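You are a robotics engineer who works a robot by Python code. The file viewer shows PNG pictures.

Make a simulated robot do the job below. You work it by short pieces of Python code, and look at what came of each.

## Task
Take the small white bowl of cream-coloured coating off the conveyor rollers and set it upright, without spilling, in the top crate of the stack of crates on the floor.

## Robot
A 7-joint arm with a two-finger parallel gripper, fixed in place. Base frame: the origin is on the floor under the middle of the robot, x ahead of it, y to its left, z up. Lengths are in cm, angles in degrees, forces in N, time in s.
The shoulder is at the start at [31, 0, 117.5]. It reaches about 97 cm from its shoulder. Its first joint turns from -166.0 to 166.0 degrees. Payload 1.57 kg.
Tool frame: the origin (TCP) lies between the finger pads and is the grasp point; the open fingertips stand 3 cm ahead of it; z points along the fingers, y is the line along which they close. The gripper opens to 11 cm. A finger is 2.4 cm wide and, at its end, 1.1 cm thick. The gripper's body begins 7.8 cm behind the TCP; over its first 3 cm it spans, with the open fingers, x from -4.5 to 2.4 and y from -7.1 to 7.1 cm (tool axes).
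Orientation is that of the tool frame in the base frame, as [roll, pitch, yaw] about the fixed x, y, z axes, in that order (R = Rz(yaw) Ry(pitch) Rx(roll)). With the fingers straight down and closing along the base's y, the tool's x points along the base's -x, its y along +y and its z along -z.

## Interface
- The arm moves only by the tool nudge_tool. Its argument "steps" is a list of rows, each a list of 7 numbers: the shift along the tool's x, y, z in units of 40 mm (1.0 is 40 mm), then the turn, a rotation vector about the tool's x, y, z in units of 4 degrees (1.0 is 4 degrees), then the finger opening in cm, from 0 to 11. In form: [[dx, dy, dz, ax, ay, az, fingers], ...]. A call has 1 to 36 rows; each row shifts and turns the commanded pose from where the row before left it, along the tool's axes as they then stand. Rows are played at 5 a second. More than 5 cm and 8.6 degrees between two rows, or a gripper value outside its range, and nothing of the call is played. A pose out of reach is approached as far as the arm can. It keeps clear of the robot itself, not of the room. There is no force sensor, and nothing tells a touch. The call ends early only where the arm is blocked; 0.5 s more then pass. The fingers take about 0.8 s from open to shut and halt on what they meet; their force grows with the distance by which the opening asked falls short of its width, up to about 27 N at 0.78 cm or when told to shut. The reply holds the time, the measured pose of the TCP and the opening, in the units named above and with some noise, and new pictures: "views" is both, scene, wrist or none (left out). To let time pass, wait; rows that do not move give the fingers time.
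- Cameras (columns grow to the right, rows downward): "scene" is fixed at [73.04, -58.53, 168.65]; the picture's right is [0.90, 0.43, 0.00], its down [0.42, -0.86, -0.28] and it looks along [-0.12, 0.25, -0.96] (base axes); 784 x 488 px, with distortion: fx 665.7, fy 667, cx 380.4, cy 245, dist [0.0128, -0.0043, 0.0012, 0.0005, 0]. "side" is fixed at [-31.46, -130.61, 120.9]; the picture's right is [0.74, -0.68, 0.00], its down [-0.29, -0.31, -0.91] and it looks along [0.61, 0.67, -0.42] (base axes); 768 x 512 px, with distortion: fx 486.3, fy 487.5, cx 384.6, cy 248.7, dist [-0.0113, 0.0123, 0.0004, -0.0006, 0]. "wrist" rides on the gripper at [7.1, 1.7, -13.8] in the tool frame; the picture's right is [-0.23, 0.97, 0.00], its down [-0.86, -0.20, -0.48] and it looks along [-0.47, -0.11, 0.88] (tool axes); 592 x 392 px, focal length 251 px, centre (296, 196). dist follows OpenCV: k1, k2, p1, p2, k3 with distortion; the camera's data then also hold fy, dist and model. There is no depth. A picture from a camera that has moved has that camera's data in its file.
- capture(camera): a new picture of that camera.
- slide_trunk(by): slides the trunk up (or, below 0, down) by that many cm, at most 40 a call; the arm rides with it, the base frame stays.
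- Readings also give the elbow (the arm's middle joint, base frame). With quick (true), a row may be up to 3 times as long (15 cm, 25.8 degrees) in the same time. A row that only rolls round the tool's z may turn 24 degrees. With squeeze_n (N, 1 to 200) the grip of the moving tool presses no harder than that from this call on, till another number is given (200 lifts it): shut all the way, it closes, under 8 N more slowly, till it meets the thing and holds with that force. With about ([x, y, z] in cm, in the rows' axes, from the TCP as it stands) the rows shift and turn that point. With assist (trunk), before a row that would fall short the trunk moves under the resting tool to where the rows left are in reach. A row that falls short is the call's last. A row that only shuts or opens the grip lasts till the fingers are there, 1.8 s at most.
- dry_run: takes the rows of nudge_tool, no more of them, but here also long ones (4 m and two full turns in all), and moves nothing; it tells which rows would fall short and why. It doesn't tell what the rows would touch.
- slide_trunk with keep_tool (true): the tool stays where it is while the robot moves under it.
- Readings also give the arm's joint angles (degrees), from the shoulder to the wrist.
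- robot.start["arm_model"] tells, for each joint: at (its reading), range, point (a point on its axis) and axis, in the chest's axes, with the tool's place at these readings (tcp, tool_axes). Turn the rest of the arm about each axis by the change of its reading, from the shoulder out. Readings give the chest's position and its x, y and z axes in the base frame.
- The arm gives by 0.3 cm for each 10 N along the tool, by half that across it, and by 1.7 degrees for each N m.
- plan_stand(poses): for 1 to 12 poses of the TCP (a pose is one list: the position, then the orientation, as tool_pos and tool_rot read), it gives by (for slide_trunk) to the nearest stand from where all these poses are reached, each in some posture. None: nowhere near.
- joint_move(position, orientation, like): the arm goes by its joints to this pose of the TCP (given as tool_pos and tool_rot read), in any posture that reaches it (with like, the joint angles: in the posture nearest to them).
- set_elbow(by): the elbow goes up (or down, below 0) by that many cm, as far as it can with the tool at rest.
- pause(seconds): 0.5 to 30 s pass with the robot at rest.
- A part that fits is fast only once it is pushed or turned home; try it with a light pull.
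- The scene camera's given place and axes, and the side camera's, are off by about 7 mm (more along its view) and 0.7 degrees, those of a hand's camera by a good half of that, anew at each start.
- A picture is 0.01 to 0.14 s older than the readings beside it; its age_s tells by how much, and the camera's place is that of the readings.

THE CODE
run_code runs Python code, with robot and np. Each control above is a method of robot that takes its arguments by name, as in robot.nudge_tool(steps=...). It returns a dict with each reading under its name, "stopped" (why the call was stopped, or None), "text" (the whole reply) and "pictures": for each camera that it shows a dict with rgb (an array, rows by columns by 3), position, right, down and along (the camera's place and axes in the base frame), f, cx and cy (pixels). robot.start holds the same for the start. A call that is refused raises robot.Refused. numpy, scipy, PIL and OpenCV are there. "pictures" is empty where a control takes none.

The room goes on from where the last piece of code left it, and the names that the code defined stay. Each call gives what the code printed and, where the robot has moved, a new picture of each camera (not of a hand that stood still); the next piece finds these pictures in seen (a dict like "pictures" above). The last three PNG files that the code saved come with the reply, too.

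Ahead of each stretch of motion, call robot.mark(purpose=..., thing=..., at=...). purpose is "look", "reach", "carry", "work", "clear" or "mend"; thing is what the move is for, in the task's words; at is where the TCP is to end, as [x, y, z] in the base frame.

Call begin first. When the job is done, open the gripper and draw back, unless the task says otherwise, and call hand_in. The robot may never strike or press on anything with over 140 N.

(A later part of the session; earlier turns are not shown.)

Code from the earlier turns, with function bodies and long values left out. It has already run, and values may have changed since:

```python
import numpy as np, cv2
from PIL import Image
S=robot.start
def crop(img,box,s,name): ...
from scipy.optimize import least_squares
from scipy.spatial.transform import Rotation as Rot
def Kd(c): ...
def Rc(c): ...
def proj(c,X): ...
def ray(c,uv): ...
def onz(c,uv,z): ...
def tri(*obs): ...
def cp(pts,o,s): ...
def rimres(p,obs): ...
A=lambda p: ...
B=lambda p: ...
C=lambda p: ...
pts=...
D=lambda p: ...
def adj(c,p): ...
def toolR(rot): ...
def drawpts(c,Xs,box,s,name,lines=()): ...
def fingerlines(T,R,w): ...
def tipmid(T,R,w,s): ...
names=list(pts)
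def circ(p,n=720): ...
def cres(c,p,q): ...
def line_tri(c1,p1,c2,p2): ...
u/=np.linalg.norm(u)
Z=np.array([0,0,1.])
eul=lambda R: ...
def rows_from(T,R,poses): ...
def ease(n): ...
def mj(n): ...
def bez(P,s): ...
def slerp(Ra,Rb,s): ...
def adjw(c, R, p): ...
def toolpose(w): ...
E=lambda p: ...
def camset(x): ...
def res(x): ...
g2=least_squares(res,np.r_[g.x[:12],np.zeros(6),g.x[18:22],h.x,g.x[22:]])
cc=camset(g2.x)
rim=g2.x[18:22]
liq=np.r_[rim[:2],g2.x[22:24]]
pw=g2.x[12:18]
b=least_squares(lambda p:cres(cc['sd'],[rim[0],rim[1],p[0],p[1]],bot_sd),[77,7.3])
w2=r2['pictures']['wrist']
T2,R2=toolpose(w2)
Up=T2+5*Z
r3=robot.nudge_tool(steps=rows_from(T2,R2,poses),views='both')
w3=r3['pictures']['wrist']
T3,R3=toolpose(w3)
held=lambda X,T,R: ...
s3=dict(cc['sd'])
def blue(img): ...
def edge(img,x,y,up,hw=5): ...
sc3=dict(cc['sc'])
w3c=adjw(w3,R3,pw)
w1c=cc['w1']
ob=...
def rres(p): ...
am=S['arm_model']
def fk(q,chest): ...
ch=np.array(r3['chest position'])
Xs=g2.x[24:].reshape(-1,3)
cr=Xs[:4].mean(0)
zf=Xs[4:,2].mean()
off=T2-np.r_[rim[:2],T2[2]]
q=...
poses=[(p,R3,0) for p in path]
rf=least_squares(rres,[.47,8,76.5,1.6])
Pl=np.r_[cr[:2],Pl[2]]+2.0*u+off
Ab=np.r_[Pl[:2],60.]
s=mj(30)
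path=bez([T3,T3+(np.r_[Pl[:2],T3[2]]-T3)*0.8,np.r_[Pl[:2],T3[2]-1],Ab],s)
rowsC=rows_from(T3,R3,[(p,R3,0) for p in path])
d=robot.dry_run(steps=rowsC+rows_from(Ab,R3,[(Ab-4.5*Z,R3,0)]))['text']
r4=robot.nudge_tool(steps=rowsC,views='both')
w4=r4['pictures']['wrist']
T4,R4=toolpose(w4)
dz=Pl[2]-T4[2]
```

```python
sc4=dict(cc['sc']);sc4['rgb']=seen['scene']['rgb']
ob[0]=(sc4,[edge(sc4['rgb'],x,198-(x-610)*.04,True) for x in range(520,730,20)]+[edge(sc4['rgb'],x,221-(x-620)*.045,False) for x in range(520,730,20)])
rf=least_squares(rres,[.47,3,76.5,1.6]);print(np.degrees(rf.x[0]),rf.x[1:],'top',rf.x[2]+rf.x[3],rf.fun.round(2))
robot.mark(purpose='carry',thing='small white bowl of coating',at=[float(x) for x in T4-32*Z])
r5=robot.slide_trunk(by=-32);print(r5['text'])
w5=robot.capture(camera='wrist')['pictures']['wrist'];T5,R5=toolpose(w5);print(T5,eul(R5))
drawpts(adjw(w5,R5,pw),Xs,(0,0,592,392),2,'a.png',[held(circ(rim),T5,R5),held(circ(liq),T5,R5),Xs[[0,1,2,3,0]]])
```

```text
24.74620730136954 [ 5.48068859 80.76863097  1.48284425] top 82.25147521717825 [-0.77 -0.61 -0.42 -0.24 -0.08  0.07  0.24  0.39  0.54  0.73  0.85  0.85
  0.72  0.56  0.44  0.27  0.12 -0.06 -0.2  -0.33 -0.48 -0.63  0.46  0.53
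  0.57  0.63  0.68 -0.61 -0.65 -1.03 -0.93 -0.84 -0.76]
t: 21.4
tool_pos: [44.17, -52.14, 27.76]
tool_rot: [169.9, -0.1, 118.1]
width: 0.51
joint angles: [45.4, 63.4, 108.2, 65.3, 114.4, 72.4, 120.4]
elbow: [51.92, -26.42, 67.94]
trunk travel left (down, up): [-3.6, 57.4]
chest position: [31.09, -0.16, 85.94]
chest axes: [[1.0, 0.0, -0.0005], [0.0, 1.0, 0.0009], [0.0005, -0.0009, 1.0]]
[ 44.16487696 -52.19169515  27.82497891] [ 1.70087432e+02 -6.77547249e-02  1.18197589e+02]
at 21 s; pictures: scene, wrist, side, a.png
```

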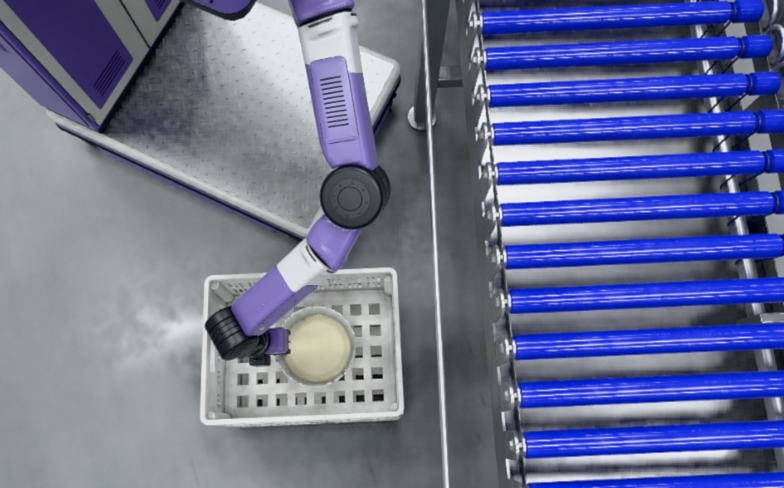

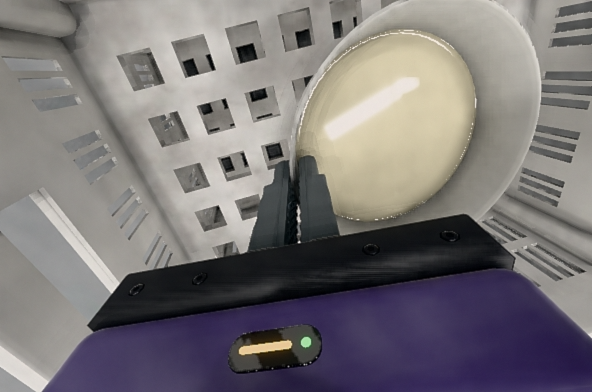

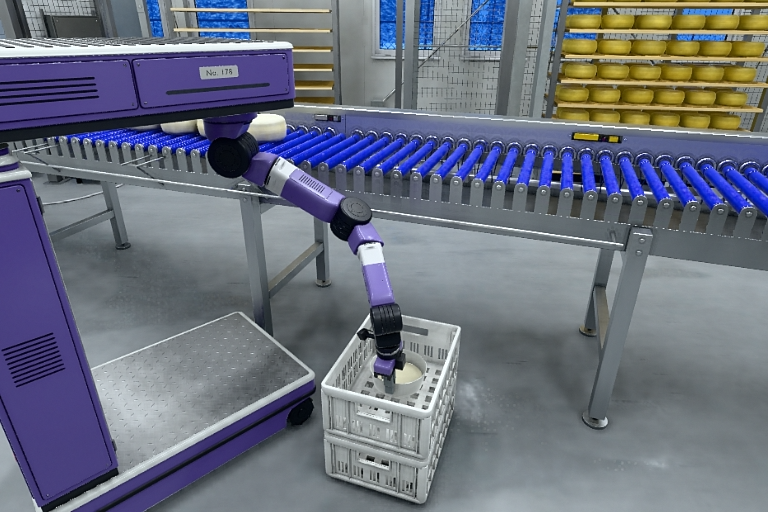

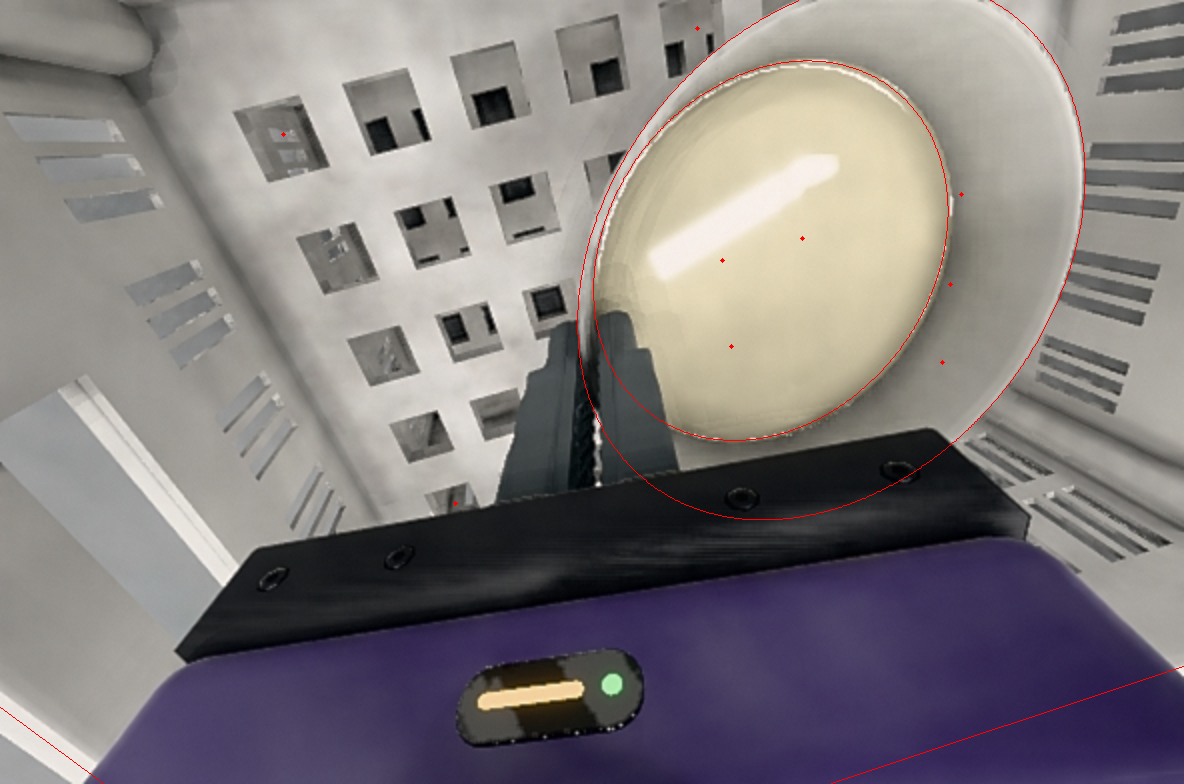

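```python
w2c=adjw(w2,R2,pw);w4c=adjw(w4,R4,pw);w5c=adjw(w5,R5,pw)
print('bolt',tri((w1c,cp([(176,294)],(230,0),4)[0]),(w2c,cp([(119,223)],(230,0),3)[0]),(w3c,cp([(111,227)],(230,0),3)[0]),(cc['sc'],cp([(64,250)],(470,160),5)[0]),(cc['sd'],cp([(208,447)],(370,120),8)[0])))
H=lambda p:cp([p],(0,0),2)[0]
def ctr(q):
    q=[np.r_[H(p),1] for p in q];x=np.cross(np.cross(q[0],q[2]),np.cross(q[1],q[3]));return x[:2]/x[2]
h5={(0,0):ctr([(234,110),(300,95),(330,167),(269,182)]),(1,0):ctr([(343,84),(408,68),(431,140),(371,156)]),(2,0):ctr([(451,56),(514,41),(531,114),(471,129)]),(3,0):ctr([(556,30),(618,15),(630,89),(570,104)]),
(0,1):ctr([(296,236),(354,222),(379,281),(324,295)]),(1,1):ctr([(395,211),(451,196),(471,255),(417,269)]),(2,1):ctr([(489,186),(547,171),(560,231),(506,245)]),(0,2):ctr([(348,339),(401,325),(420,373),(370,386)]),(1,2):ctr([(436,315),(487,302),(503,349),(454,362)]),(0,3):ctr([(390,423),(438,409),(455,450),(409,463)])}
h4={(0,0):H((410,142)),(1,0):H((454,131)),(2,0):H((497,120)),(3,0):H((539,109)),(4,0):H((581,98)),(5,0):H((622,87)),(0,2):H((445,241)),(0,4):H((476,325)),(1,2):H((485,231)),(2,2):H((524,221)),(3,2):H((563,210)),(2,4):H((548,305))}
ho={c:{(int(k[1]),int(k[2])):pts[k][c] for k in names[4:] if c in pts[k]} for c in ('w0','w1','sc','sd')}
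allo=[(cc[c],ho[c]) for c in ho]+[(w4c,h4),(w5c,h5)]
def gres(p,al):
    a=np.array([np.cos(p[3]),np.sin(p[3]),0]);bb=np.array([a[1],-a[0],0])
    return np.concatenate([(proj(c,[p[:3]+a*i*p[4]+bb*j*p[5] for i,j in hh])-np.array(list(hh.values()))).ravel() for c,hh in al])
for al in (allo,allo[-2:]):
    gf=least_squares(gres,[32,-48,18,.495,4.25,4.8],args=(al,));print(gf.x.round(3),gf.fun.std())
```

```text
bolt (array([ 72.38616347, -23.78673459,  76.49516333]), [array([-1.9,  0.4]), array([-2.9,  0.2]), array([-2.6, -1.6]), array([4.7, 3.1]), array([-0.8, -0.3])])
[ 31.982 -48.271  18.135   0.493   4.254   4.755] 0.36668087038408786
[ 32.034 -48.259  18.265   0.491   4.221   4.73 ] 0.4256805957286122
at 21 s; pictures: none, as the robot has not moved
```

```python
Dn=np.r_[T5[:2],23.9]
s=mj(9);rows=rows_from(T5,R5,[(T5+(Dn-T5)*k,R5,0) for k in s])
d=robot.dry_run(steps=rows)['text'];print(d)
assert 'every row is in reach' in d
robot.mark(purpose='carry',thing='small white bowl of coating',at=[float(x) for x in Dn])
r6=robot.nudge_tool(steps=rows,views='both');print(r6['text'])
w6=r6['pictures']['wrist'];T6,R6=toolpose(w6);print(T6,eul(R6))
drawpts(adjw(w6,R6,pw),Xs,(0,0,592,392),2,'a.png',[held(circ(rim),T6,R6),held(circ(liq),T6,R6)])
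```

```text
every row is in reach
t: 23.3
tool_pos: [44.32, -52.34, 23.89]
tool_rot: [168.9, -0.4, 118.2]
width: 0.52
joint angles: [49.7, 60.2, 108.4, 56.0, 114.1, 68.9, 123.6]
elbow: [49.19, -27.02, 66.01]
joints allow a turn about the tool's z of: [50.0, -310.0]
trunk travel left (down, up): [-3.6, 57.4]
chest position: [31.08, -0.14, 85.96]
chest axes: [[1.0, 0.0, -0.0004], [0.0, 1.0, 0.0007], [0.0004, -0.0007, 1.0]]
[ 44.18402463 -52.20097819  24.13521108] [168.9617832   -0.44401719 118.21735551]
at 23 s; pictures: scene, wrist, side, a.png
```

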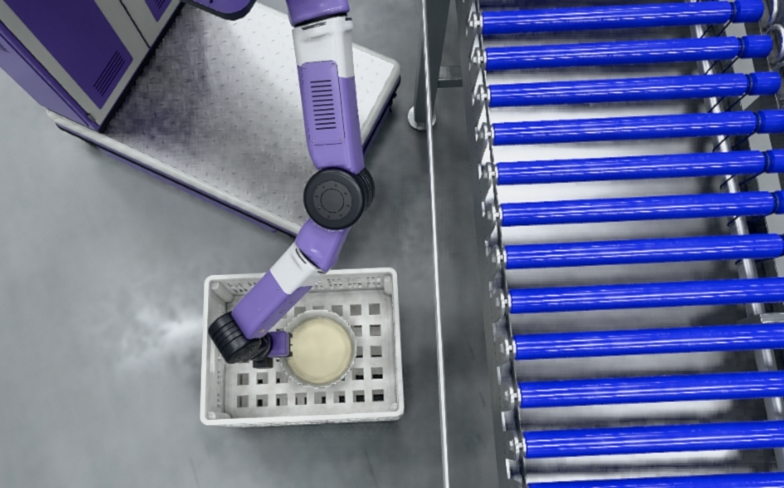

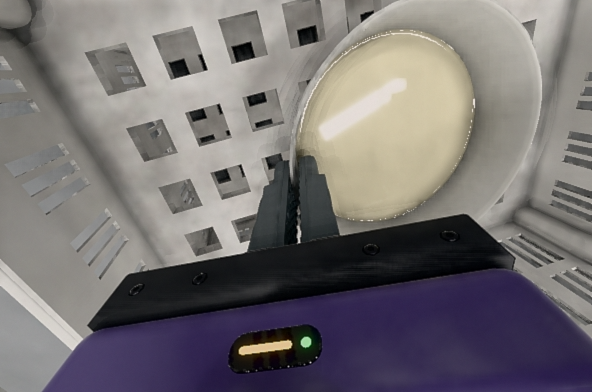

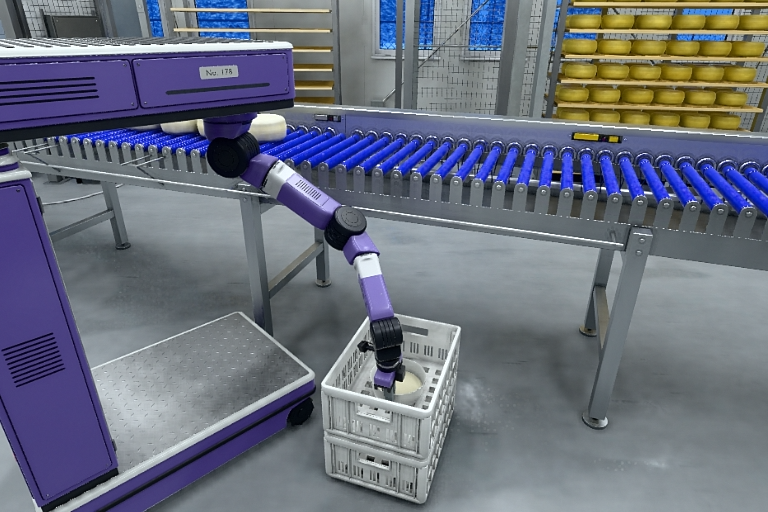

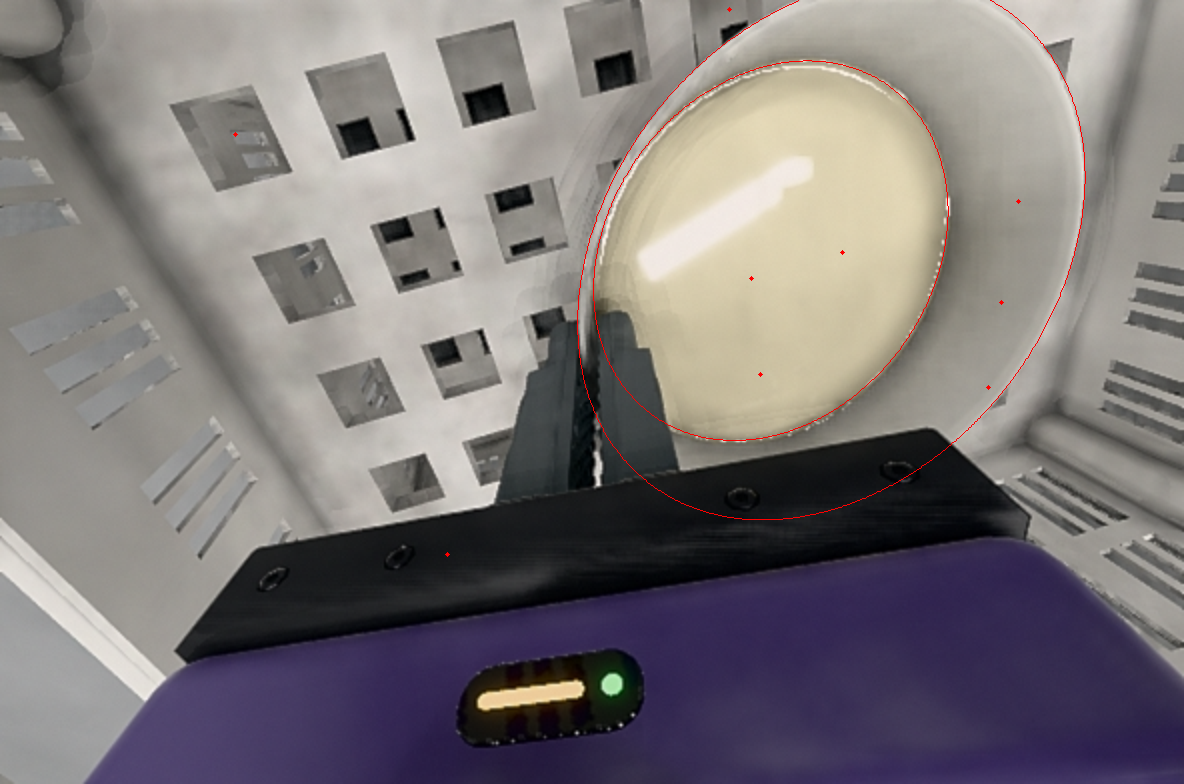

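```python
Out=T6-6.5*R6[:,2]+0.5*Z
poses=[(T6,R6,0.9),(T6,R6,1.8),(T6,R6,3.0),(T6,R6,3.5)]
s=mj(8);poses+=[(T6+(Out-T6)*k,R6,3.5+7.5*max(0,(i-2)/5)) for i,k in enumerate(s)]
robot.mark(purpose='clear',thing='small white bowl of coating',at=[float(x) for x in Out+25*Z])
r7=robot.nudge_tool(steps=rows_from(T6,R6,poses),views='wrist');print(r7['text'])
Image.fromarray(r7['pictures']['wrist']['rgb']).save('a.png')
assert r7['stopped'] is None and r7['width']>9
r8=robot.slide_trunk(by=25);print(r8['text'])
```

```text
t: 26.2
tool_pos: [43.32, -52.65, 30.81]
tool_rot: [169.7, 0.1, 118.1]
width: 10.99
joint angles: [45.2, 66.4, 108.2, 69.9, 113.1, 75.0, 117.4]
elbow: [52.82, -27.08, 69.61]
joints allow a turn about the tool's z of: [50.0, -310.0]
trunk travel left (down, up): [-3.6, 57.4]
chest position: [31.09, -0.15, 85.94]
chest axes: [[1.0, 0.0, -0.0004], [0.0, 1.0, 0.0008], [0.0004, -0.0008, 1.0]]
t: 29.9
tool_pos: [43.28, -52.67, 55.6]
tool_rot: [169.7, 0.1, 118.1]
width: 10.99
joint angles: [45.0, 65.9, 107.4, 69.9, 113.9, 75.6, 117.6]
elbow: [52.55, -26.85, 93.86]
trunk travel left (down, up): [-28.6, 32.4]
chest position: [31.07, -0.05, 110.83]
chest axes: [[1.0, 0.0, -0.0004], [0.0, 1.0, 0.0008], [0.0004, -0.0008, 1.0]]
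at 30 s; pictures: scene, wrist, side, a.png
```

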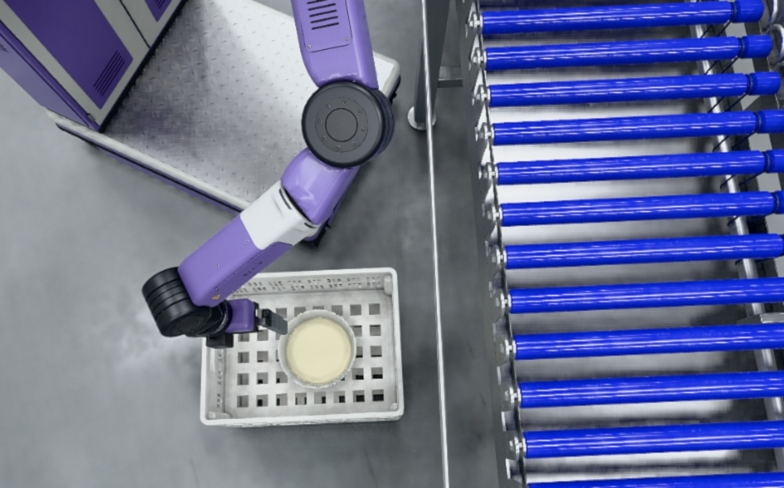

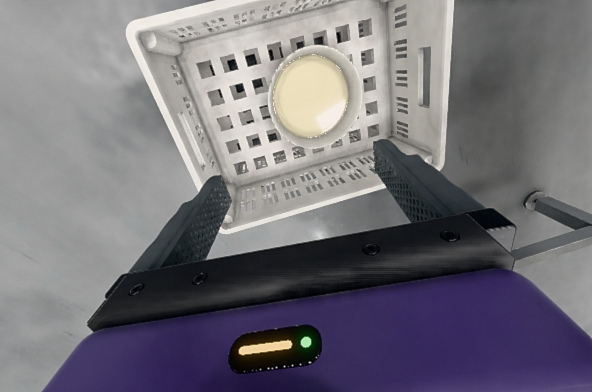

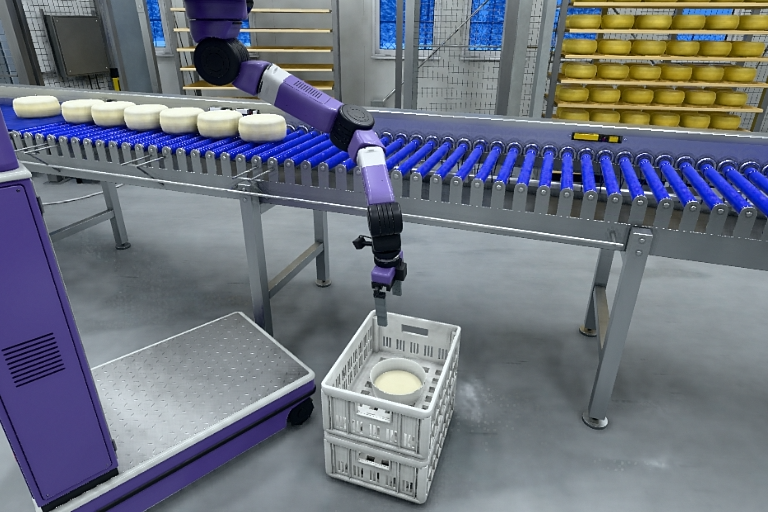

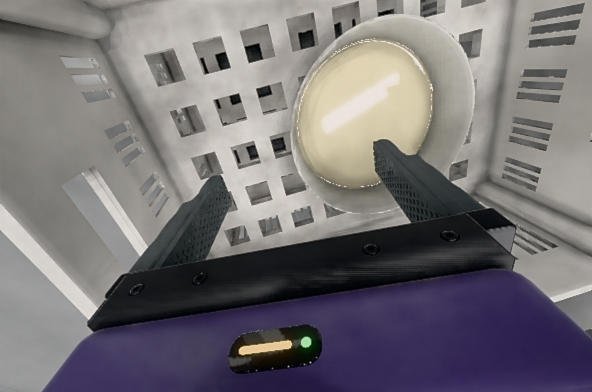

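```python
w7=r7['pictures']['wrist'];T7,R7=toolpose(w7)
sh=T6-T2
drawpts(adjw(w7,R7,pw),[],(230,0,500,240),4,'a.png',[circ(rim)+sh,circ(liq)+sh])
sF=dict(cc['sd']);sF['rgb']=seen['side']['rgb']
drawpts(sF,[],(300,290,480,512),4,'b.png',[circ(rim)+sh,Xs[[0,1,2,3,0]]])
print(rim[:3]+sh)
```

```text
[ 51.36962396 -48.29429478  24.09032062]
at 30 s; pictures: a.png, b.png
```

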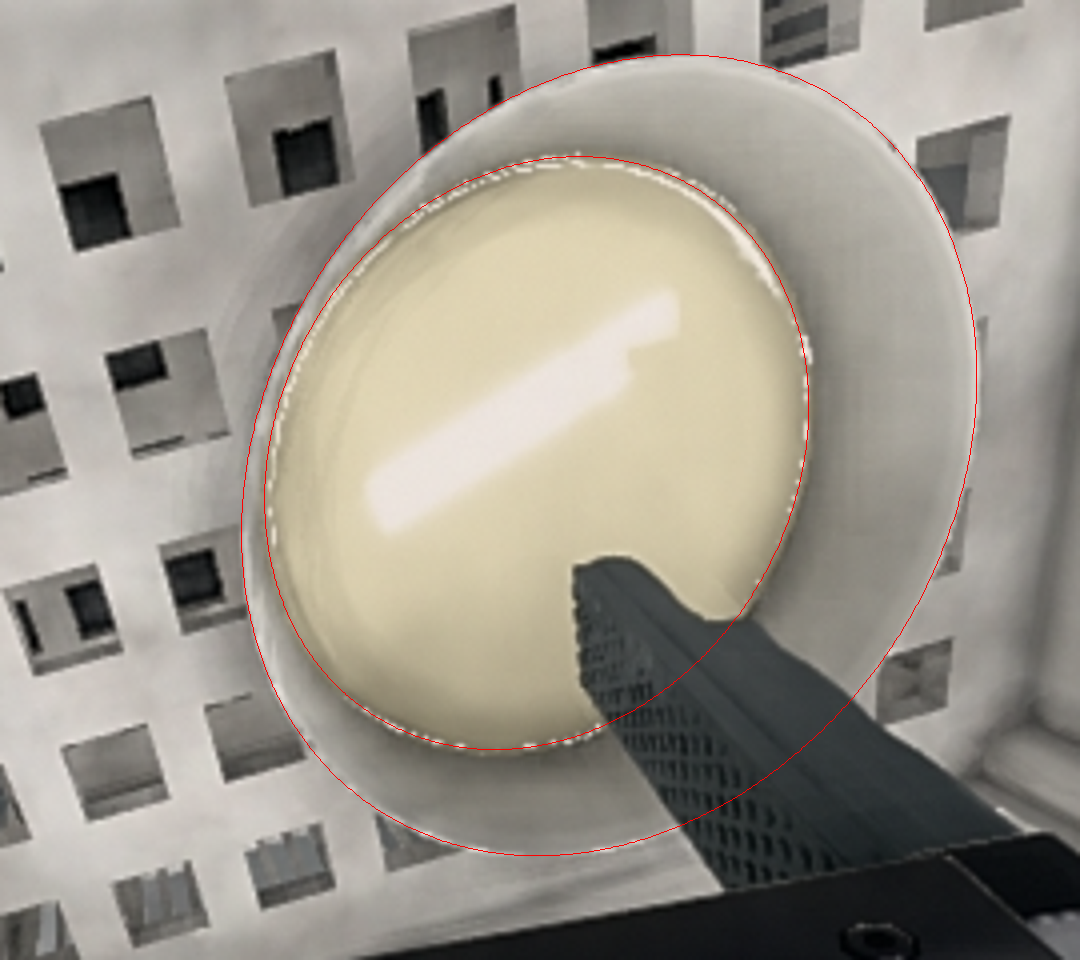

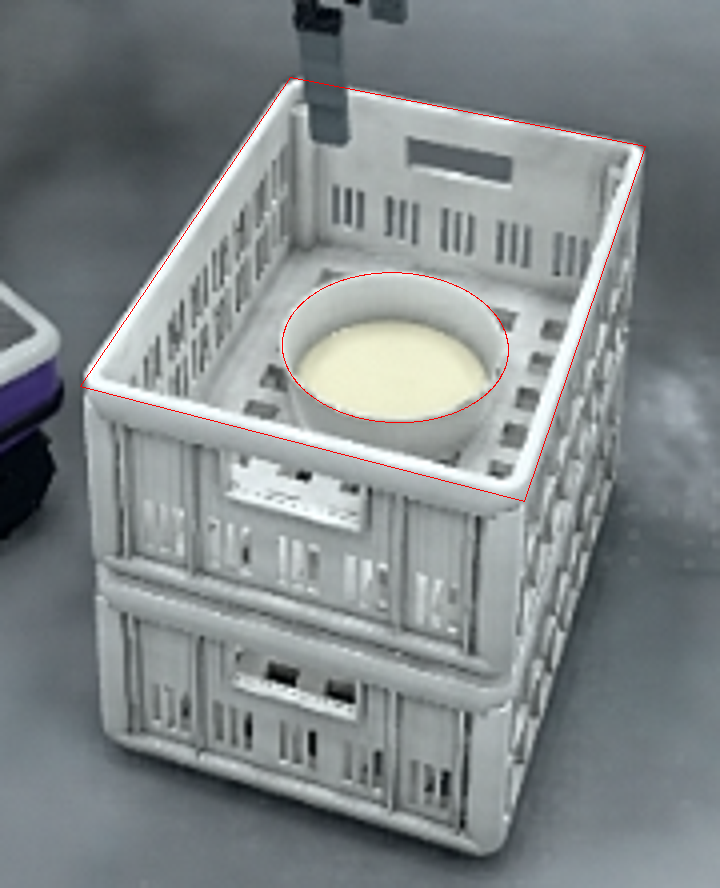

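Request:
hand_in()

```text
Handed in.
```

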